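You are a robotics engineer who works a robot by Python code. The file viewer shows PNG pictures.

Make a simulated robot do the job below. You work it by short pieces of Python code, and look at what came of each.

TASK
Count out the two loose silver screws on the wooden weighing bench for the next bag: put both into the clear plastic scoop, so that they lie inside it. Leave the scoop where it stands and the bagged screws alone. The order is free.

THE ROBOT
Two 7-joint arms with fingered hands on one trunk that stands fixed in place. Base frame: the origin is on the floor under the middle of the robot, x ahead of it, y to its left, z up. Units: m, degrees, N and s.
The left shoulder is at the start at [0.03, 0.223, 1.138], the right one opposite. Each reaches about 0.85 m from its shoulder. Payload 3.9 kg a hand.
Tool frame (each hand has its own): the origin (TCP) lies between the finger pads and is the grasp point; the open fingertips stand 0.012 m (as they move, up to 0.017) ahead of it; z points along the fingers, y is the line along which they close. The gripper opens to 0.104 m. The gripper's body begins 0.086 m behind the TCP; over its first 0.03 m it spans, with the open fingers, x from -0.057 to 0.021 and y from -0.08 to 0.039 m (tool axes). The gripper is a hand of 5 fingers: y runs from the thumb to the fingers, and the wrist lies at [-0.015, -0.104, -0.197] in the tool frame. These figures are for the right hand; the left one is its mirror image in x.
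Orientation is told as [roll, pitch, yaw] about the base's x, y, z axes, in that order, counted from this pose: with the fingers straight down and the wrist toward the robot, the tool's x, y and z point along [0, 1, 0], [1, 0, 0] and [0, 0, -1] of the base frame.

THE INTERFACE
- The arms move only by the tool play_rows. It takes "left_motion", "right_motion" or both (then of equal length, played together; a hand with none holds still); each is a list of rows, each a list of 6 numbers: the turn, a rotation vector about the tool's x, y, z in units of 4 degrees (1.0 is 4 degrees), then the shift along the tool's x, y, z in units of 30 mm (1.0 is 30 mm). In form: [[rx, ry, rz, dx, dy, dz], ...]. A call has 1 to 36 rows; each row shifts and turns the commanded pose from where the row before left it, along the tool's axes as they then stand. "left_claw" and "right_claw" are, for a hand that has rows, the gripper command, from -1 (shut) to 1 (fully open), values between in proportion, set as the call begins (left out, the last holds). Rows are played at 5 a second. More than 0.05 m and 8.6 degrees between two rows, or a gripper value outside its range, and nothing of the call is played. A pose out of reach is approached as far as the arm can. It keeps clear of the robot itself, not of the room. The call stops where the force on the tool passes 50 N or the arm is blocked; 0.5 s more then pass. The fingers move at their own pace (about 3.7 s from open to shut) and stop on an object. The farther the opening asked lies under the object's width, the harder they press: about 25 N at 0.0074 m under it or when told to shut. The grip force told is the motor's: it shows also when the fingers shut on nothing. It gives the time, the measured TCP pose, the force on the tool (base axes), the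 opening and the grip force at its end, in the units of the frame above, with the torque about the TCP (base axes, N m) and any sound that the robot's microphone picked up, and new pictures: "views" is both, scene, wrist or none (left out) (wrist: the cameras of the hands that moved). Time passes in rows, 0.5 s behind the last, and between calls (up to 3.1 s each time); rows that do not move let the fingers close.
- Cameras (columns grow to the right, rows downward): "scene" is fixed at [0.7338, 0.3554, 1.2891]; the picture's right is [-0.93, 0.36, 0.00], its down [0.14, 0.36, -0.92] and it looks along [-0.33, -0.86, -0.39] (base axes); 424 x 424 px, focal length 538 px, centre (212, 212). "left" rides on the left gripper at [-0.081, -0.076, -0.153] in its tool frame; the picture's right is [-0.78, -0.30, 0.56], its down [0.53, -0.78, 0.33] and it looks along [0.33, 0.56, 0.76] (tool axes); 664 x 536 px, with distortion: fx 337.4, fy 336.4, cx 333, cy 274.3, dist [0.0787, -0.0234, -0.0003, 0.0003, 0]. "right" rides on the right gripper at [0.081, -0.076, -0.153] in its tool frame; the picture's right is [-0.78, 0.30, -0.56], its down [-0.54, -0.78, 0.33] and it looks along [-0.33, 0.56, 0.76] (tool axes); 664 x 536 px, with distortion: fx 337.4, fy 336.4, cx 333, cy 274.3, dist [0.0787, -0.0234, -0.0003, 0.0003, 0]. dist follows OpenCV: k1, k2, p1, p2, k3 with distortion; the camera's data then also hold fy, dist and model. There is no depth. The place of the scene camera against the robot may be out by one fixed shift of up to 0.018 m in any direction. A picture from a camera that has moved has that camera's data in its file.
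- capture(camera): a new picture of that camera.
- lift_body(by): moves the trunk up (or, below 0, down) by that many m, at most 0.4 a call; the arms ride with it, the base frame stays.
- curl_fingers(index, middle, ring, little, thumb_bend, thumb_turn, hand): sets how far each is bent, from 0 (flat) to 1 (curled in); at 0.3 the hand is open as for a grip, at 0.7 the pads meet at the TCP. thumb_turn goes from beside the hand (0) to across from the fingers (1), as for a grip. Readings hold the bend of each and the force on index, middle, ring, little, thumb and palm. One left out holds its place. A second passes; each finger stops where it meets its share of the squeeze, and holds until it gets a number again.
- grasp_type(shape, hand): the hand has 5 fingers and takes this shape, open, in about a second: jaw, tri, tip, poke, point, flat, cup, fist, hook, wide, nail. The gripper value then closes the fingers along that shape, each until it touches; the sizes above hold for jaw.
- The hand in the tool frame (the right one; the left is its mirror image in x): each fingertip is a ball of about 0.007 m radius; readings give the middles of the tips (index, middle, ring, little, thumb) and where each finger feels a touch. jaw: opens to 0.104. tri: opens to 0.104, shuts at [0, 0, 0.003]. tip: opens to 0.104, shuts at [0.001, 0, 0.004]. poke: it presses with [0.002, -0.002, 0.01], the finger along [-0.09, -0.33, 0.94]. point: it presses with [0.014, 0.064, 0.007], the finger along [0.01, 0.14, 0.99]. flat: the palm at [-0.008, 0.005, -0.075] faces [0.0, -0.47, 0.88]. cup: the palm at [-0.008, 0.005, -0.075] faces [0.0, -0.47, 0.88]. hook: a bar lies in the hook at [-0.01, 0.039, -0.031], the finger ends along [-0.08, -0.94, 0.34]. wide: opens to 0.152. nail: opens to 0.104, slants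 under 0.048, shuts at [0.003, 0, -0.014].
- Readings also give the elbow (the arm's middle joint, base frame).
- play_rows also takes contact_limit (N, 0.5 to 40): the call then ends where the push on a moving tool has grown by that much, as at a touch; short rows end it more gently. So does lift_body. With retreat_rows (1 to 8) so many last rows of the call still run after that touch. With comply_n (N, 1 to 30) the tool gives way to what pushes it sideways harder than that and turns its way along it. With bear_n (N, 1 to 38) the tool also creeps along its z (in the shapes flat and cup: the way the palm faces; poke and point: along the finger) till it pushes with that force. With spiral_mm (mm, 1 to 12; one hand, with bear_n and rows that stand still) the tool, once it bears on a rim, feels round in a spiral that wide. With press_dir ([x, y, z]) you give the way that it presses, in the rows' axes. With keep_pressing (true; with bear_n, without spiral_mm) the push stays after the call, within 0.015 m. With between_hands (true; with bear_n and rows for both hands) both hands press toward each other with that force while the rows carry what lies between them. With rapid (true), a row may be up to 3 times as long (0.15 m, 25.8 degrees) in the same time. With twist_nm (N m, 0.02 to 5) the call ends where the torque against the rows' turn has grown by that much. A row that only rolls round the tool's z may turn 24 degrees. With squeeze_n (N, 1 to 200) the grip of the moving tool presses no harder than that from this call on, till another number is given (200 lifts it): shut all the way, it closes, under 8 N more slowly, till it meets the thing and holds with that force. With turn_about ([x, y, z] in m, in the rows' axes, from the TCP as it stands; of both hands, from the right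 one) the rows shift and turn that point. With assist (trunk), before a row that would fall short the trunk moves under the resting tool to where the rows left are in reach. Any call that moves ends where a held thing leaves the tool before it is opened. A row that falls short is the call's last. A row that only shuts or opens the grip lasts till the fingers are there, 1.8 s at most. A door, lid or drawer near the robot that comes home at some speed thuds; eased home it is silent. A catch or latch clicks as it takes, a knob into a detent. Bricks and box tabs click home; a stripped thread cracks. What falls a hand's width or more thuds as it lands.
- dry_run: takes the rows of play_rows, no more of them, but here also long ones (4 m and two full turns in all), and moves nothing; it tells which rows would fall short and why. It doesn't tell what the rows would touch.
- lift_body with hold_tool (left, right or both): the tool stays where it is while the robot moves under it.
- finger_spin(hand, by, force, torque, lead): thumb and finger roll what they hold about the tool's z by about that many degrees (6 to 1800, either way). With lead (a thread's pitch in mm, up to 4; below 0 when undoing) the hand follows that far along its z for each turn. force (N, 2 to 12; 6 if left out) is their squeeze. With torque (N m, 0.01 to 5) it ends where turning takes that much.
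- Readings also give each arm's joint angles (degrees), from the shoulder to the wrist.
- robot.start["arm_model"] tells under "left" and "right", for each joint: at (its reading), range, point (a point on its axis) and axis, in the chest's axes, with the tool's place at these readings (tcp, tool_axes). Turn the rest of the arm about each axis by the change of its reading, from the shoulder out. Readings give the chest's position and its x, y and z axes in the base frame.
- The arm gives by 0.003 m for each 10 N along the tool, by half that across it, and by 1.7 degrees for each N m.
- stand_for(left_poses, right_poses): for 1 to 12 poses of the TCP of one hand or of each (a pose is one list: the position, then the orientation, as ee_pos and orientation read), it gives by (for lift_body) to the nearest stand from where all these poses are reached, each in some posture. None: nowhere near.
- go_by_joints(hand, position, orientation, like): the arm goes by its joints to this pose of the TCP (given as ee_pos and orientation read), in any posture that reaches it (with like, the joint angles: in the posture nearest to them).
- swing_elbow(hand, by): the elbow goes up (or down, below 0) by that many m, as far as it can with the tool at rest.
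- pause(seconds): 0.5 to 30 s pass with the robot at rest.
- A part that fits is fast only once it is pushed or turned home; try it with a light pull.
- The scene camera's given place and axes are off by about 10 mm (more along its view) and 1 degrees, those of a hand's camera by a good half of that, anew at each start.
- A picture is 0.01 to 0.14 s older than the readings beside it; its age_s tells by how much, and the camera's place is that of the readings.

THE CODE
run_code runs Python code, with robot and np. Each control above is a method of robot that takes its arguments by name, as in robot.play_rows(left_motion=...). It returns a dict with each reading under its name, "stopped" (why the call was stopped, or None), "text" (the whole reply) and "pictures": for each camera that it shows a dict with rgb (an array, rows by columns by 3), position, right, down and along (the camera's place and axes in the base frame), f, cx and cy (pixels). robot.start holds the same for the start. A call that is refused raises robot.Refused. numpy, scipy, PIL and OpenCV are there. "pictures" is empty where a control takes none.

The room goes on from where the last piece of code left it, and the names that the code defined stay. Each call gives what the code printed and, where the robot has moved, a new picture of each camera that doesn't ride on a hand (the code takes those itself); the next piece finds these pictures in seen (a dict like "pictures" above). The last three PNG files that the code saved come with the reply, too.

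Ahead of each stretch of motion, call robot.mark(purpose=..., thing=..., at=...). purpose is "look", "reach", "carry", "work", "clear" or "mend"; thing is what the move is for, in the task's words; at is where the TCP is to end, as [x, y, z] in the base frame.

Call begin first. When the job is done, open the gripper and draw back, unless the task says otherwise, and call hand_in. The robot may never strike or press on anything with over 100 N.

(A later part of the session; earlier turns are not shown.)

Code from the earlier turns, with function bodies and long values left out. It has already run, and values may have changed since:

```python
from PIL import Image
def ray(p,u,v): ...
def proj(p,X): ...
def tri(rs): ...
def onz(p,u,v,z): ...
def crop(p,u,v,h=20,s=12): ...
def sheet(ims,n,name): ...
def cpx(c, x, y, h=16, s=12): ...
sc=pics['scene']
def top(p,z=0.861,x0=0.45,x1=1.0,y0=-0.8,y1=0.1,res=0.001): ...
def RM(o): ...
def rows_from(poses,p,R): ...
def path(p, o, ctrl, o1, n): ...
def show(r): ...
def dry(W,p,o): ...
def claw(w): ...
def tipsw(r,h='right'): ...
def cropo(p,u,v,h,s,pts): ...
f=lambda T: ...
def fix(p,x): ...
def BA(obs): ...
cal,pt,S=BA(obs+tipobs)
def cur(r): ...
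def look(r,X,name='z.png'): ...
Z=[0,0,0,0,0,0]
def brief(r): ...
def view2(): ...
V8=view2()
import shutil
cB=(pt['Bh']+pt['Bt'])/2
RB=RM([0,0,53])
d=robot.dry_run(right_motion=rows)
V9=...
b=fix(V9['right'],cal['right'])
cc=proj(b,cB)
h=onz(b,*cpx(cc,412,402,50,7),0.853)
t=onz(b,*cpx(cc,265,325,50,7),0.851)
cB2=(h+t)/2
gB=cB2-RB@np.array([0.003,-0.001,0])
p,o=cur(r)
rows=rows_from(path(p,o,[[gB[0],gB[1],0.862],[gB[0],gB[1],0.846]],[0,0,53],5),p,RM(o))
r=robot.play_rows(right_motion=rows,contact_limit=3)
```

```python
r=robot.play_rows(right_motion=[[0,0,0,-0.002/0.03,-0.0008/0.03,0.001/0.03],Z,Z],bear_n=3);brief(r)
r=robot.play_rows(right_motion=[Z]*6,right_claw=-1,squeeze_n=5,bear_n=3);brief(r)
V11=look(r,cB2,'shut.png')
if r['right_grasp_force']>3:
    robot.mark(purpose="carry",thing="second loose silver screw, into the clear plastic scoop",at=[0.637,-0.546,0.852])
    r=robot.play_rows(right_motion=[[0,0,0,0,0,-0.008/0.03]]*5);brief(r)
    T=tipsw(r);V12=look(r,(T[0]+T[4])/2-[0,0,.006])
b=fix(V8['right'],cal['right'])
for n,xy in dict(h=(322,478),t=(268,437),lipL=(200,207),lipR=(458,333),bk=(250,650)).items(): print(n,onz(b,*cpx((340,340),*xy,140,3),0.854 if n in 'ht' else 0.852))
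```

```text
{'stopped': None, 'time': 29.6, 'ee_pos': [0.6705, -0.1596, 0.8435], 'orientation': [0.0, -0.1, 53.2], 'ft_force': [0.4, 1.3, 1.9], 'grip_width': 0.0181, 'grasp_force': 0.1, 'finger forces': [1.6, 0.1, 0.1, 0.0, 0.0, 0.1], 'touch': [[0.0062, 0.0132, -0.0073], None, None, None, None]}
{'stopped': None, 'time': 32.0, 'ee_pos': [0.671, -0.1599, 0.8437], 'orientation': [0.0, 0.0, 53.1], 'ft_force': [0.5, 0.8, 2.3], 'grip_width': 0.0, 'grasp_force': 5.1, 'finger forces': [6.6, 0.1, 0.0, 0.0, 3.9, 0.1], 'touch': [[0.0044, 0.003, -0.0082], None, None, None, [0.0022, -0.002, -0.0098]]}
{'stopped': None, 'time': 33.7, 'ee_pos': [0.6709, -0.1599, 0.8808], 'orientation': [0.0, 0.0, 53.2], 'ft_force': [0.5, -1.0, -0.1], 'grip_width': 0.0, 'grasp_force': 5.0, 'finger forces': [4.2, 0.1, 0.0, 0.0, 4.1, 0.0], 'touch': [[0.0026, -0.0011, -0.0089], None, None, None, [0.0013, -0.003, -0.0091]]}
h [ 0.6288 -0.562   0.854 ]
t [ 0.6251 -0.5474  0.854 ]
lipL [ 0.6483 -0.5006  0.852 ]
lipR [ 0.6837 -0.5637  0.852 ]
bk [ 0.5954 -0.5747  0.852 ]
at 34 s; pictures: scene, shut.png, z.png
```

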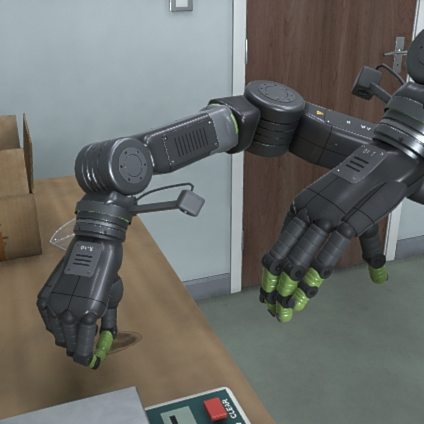

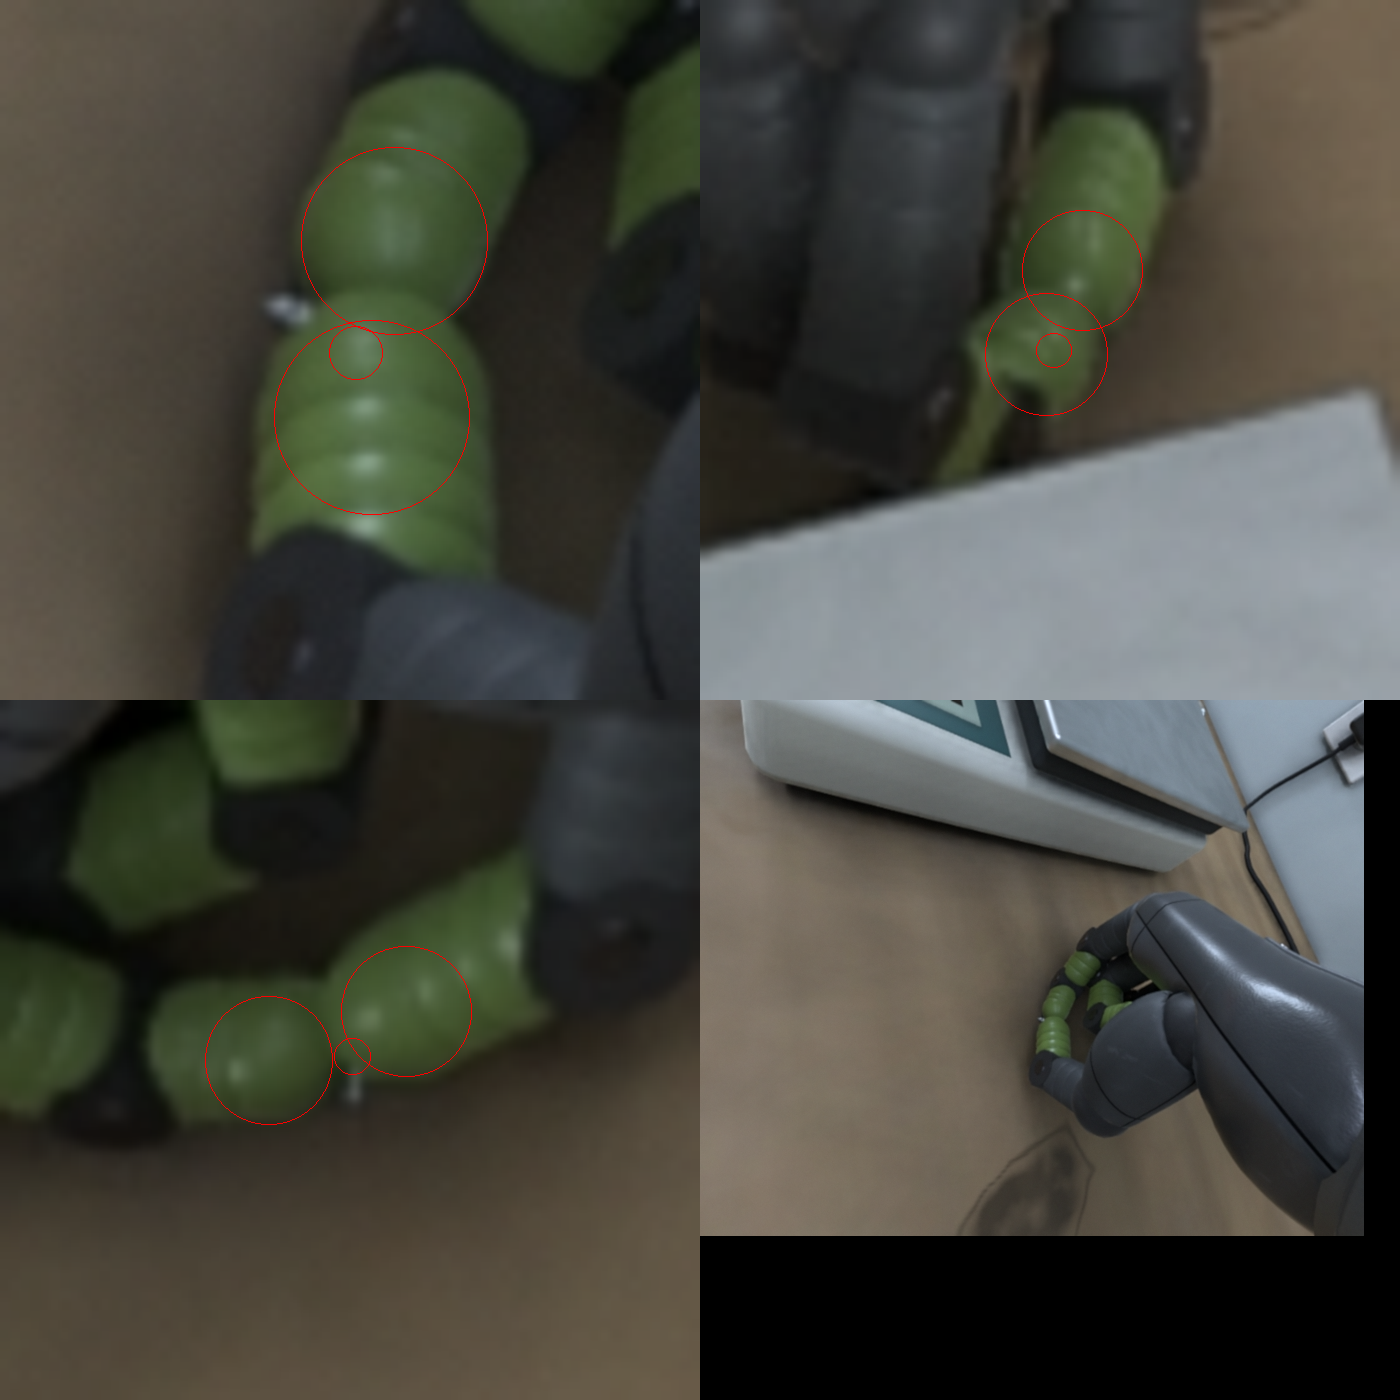

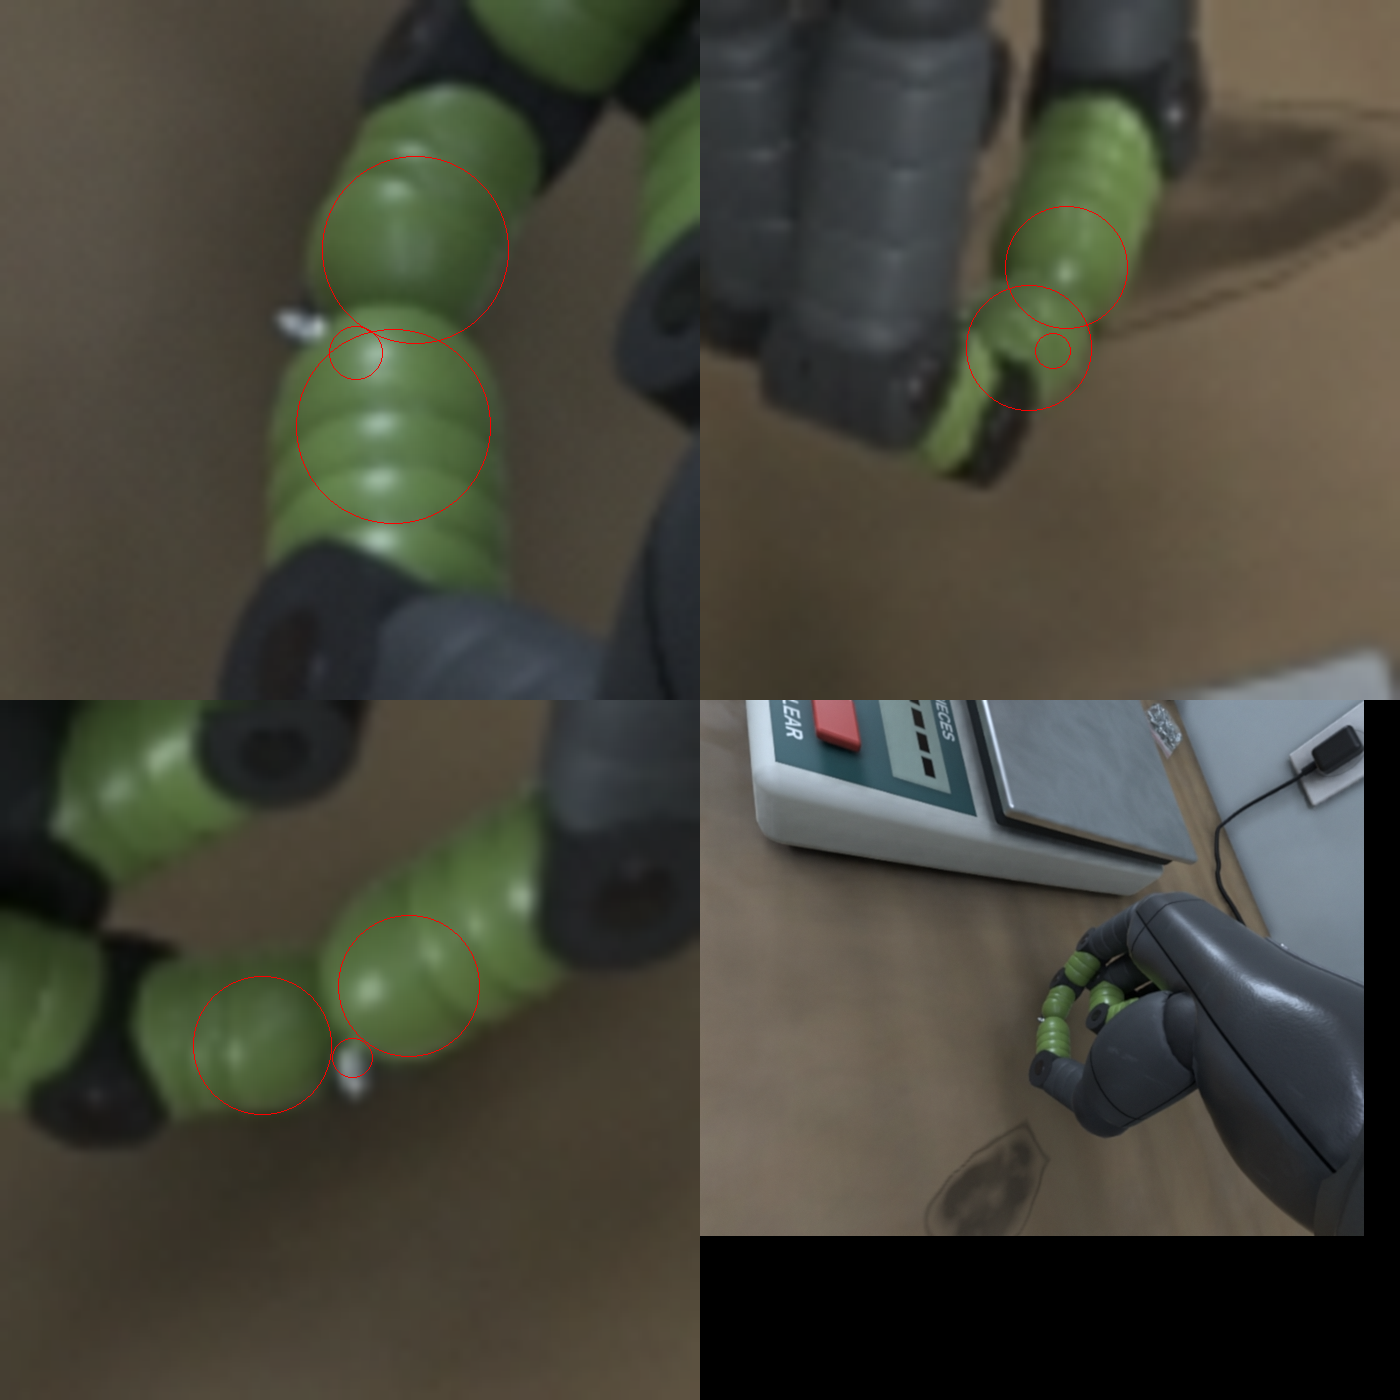

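```python
robot.mark(purpose="carry",thing="second loose silver screw, into the clear plastic scoop",at=[0.640,-0.549,0.852])
p,o=cur(r)
rows=rows_from(path(p,o,[[0.66,-0.20,0.925],[0.63,-0.50,0.925],[0.638,-0.550,0.888]],[0,0,22],17),p,RM(o))
d=robot.dry_run(right_motion=rows);print(d['text'])
assert 'every row' in d['text']
r=robot.play_rows(right_motion=rows);brief(r)
assert r['stopped'] is None
p,o=cur(r)
rows=rows_from(path(p,o,[[0.640,-0.548,0.872],[0.640,-0.548,0.8525]],[0,0,22],5),p,RM(o))
r=robot.play_rows(right_motion=rows,contact_limit=2);brief(r)
V13=view2()
```

```text
every row is in reach
right fingertips at the last pose, as now bent (base frame): [[0.64, -0.544, 0.903], [0.637, -0.56, 0.946], [0.64, -0.576, 0.953], [0.645, -0.587, 0.958], [0.628, -0.551, 0.904]]
{'stopped': None, 'time': 37.4, 'ee_pos': [0.6373, -0.5518, 0.8893], 'orientation': [0.1, -0.4, 21.6], 'ft_force': [0.1, -0.3, 0.5], 'grip_width': 0.0, 'grasp_force': 5.2, 'finger forces': [4.7, 0.0, 0.0, 0.0, 4.3, 0.1], 'touch': [[0.0032, -0.0012, -0.0092], None, None, None, [0.0031, -0.0027, -0.0101]]}
{'stopped': None, 'time': 39.4, 'ee_pos': [0.6398, -0.5478, 0.8504], 'orientation': [-0.3, 0.1, 22.1], 'ft_force': [-0.6, 0.4, -0.8], 'grip_width': 0.0, 'grasp_force': 4.7, 'finger forces': [4.5, 0.1, 0.0, 0.0, 4.2, 0.0], 'touch': [[0.0035, -0.0008, -0.0093], None, None, None, [0.0026, -0.0028, -0.0104]]}
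at 39 s; pictures: scene, z.png
```

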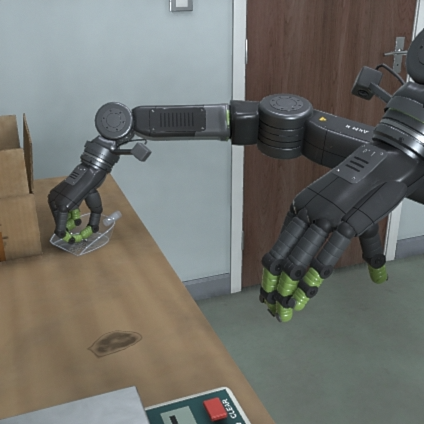

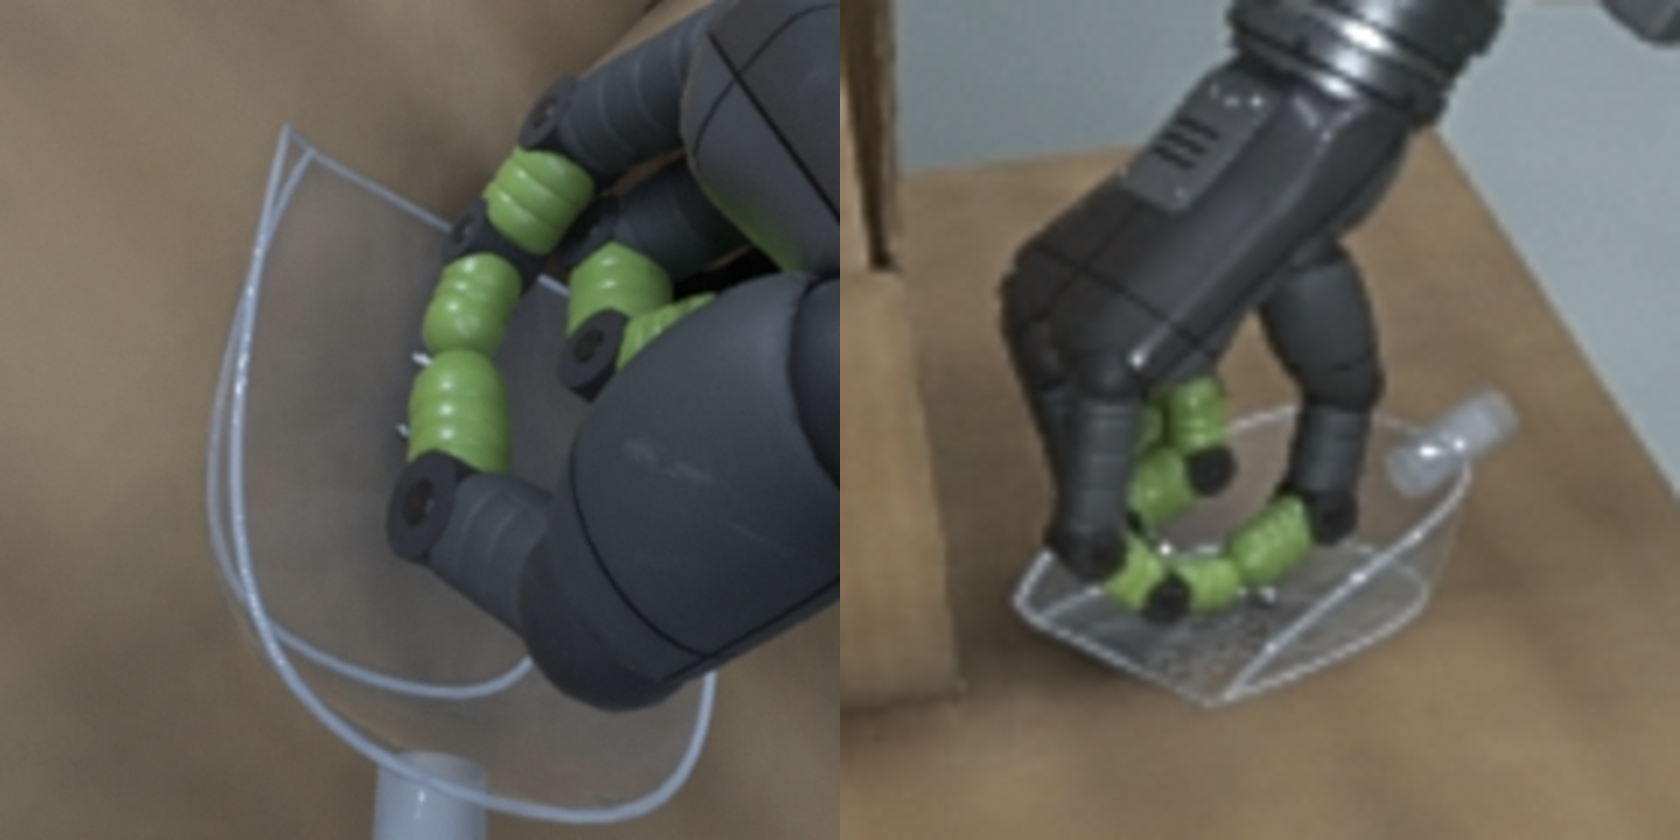

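```python
robot.mark(purpose="clear",thing="second loose silver screw, in the clear plastic scoop",at=[0.61,-0.54,0.97])
r=robot.play_rows(right_motion=[Z],right_claw=claw(0.014));brief(r)
V14=view2()
```

```text
{'stopped': None, 'time': 40.9, 'ee_pos': [0.6396, -0.5479, 0.8506], 'orientation': [-0.3, 0.1, 22.1], 'ft_force': [0.5, 0.8, 0.4], 'grip_width': 0.0138, 'grasp_force': 0.2, 'finger forces': [0.1, 0.0, 0.0, 0.0, 0.0, 0.1]}
at 41 s; pictures: scene, z.png
```

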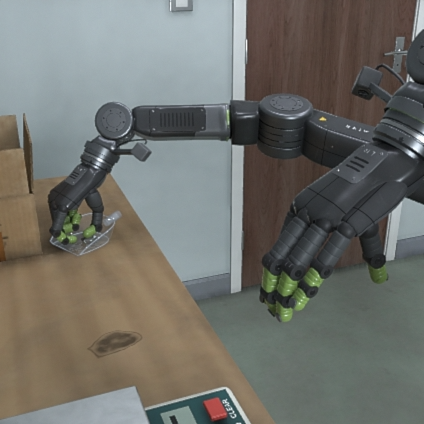

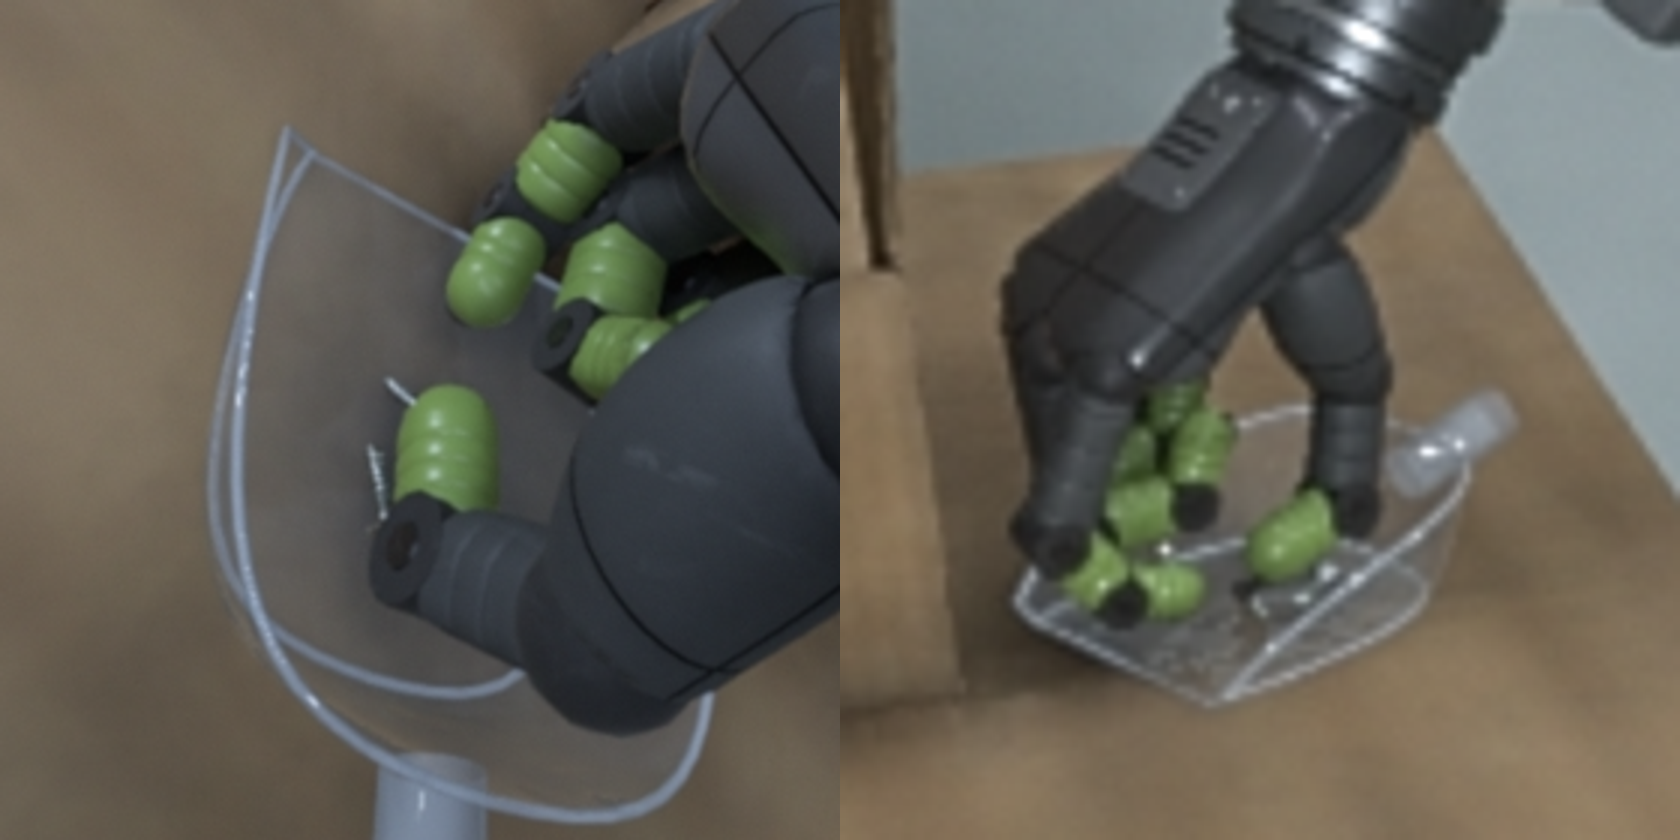

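```python
robot.mark(purpose="clear",thing="clear plastic scoop with both screws",at=[0.56,-0.52,0.98])
p,o=cur(r)
r=robot.play_rows(right_motion=rows_from(path(p,o,[[0.639,-0.548,0.885],[0.633,-0.547,0.905]],o,4),p,RM(o)));brief(r)
p,o=cur(r)
r=robot.play_rows(right_motion=rows_from(path(p,o,[[0.60,-0.538,0.95],[0.56,-0.52,0.98]],[0,0,15],6),p,RM(o)),right_claw=claw(0.06));brief(r)
V={c:robot.capture(camera=c)['pictures'][c] for c in ['right','scene','left']}
Image.fromarray(V['right']['rgb']).resize((1328,1072),Image.LANCZOS).save('right.png')
sheet([crop(sc,70,215,60,7),crop(V['scene'],70,215,60,7)],2,'z.png')
Image.fromarray(V['left']['rgb']).save('left.png')
```

```text
{'stopped': None, 'time': 42.1, 'ee_pos': [0.6326, -0.5464, 0.904], 'orientation': [-0.3, 0.0, 22.0], 'ft_force': [-0.1, 0.3, -0.8], 'grip_width': 0.0139, 'grasp_force': 0.0, 'finger forces': [0.0, 0.0, 0.0, 0.1, 0.0, 0.1]}
{'stopped': None, 'time': 43.7, 'ee_pos': [0.5597, -0.5196, 0.9821], 'orientation': [0.1, 0.0, 14.8], 'ft_force': [-0.5, 0.2, -0.9], 'grip_width': 0.0603, 'grasp_force': 0.1, 'finger forces': [0.1, 0.0, 0.0, 0.0, 0.1, 0.1]}
at 44 s; pictures: scene, right.png, z.png, left.png
```

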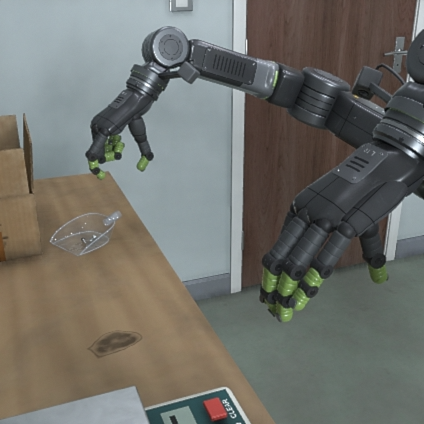

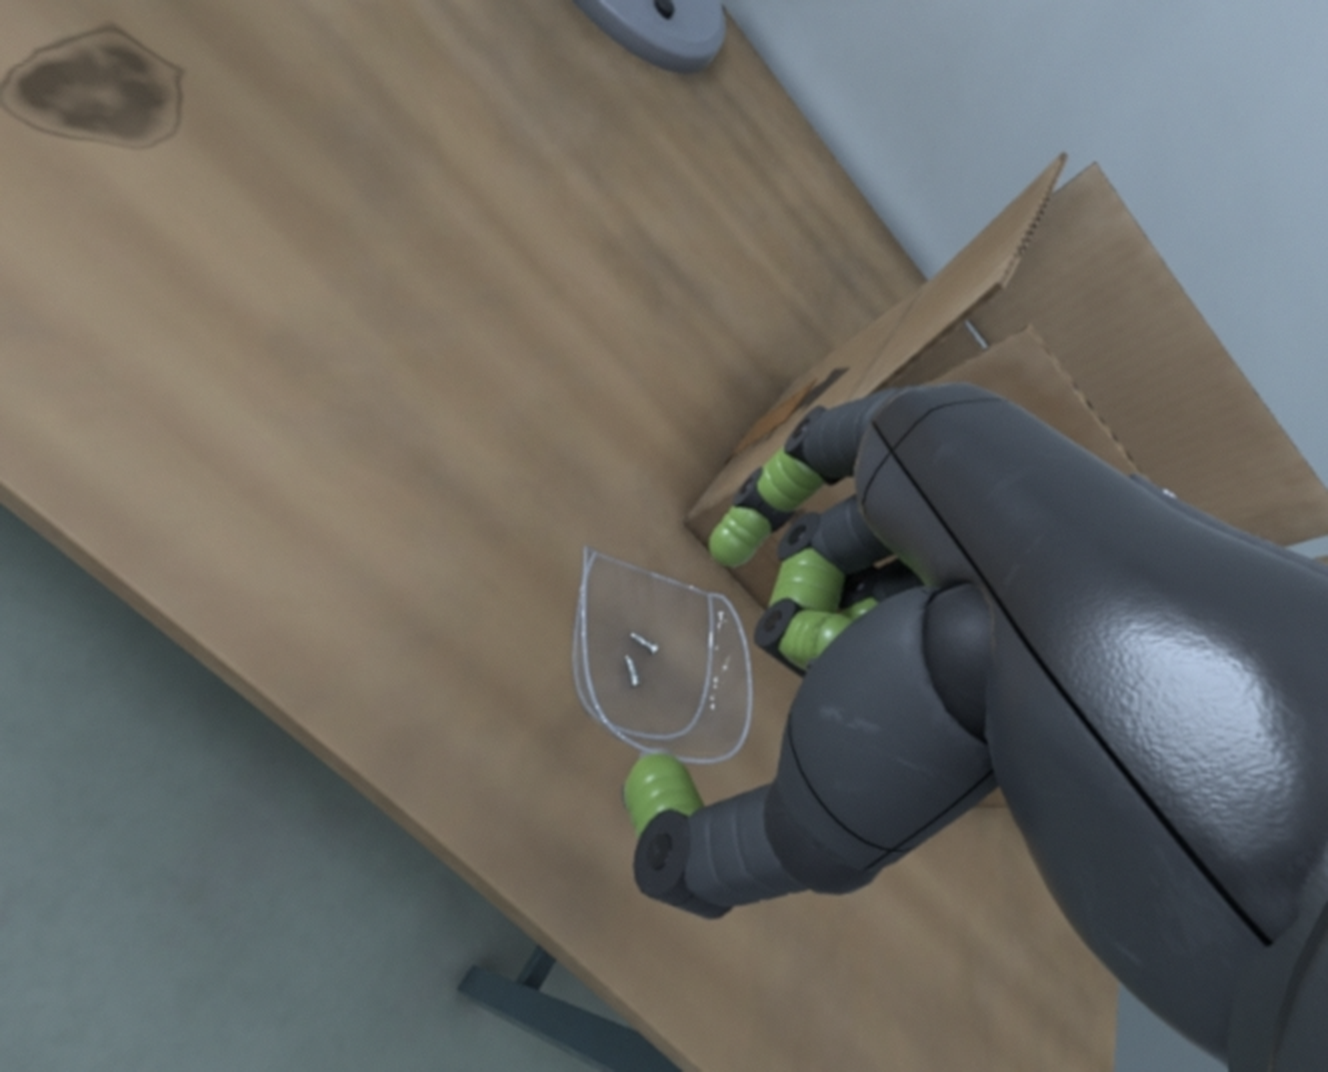

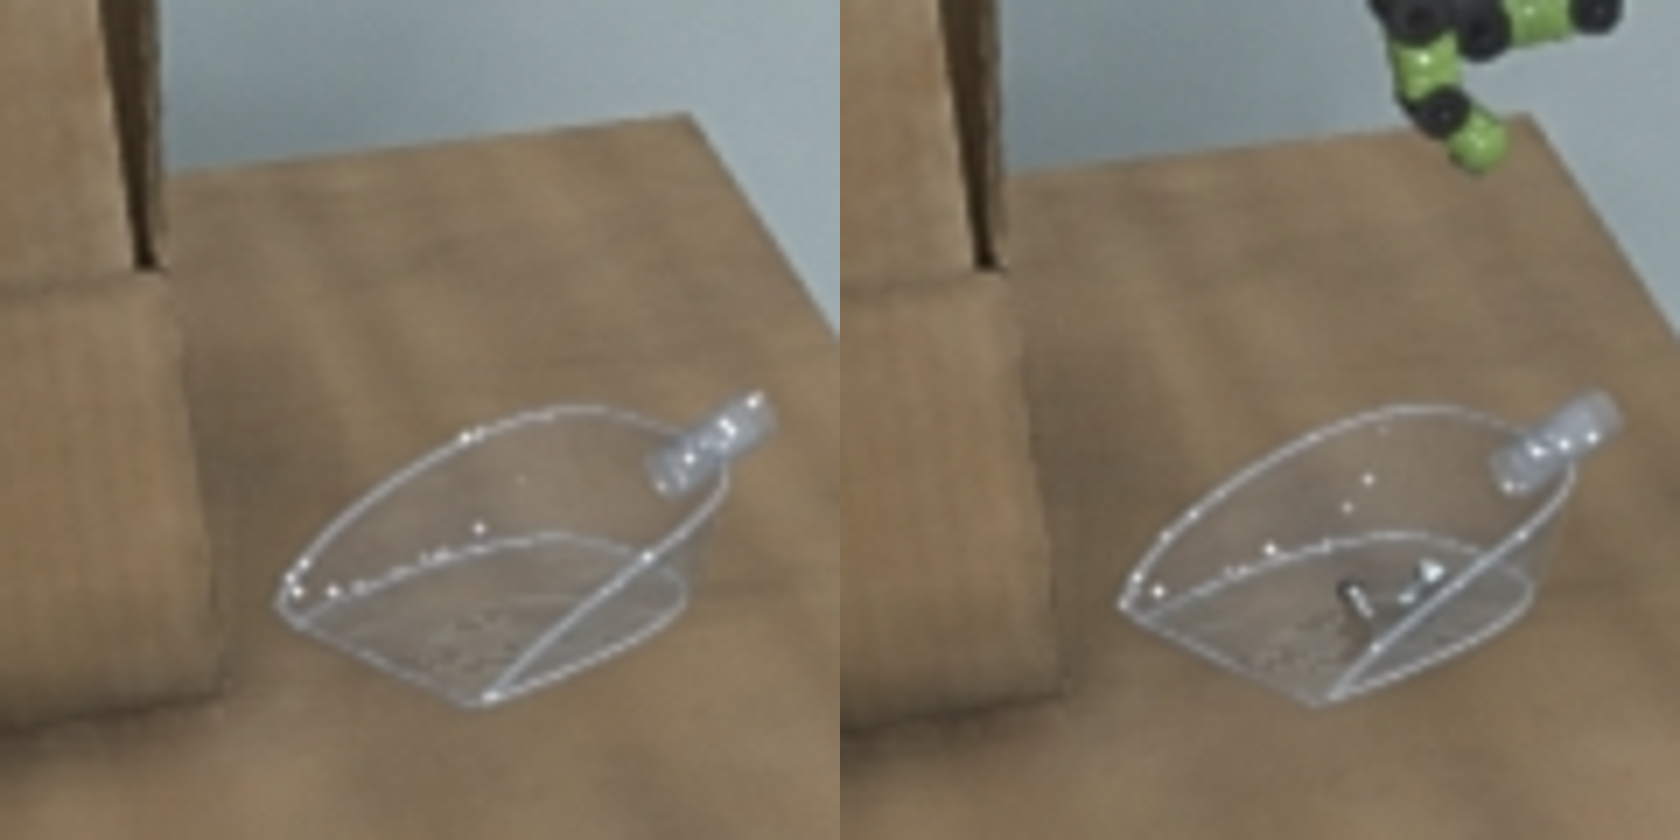

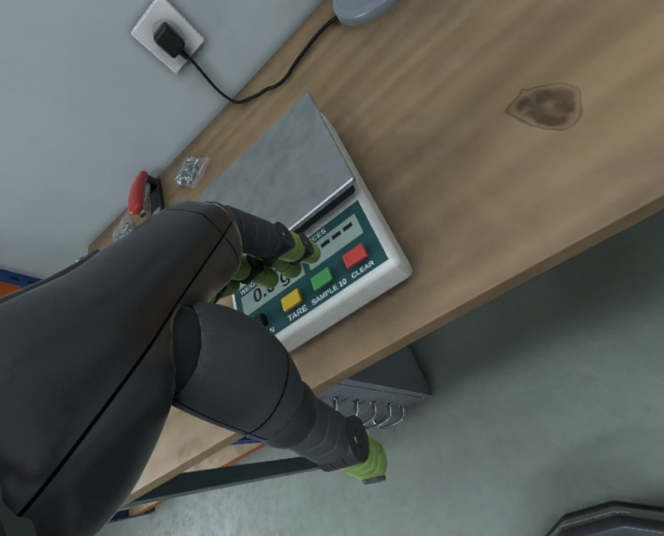

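Request:
hand_in()

```text
Handed in.
```

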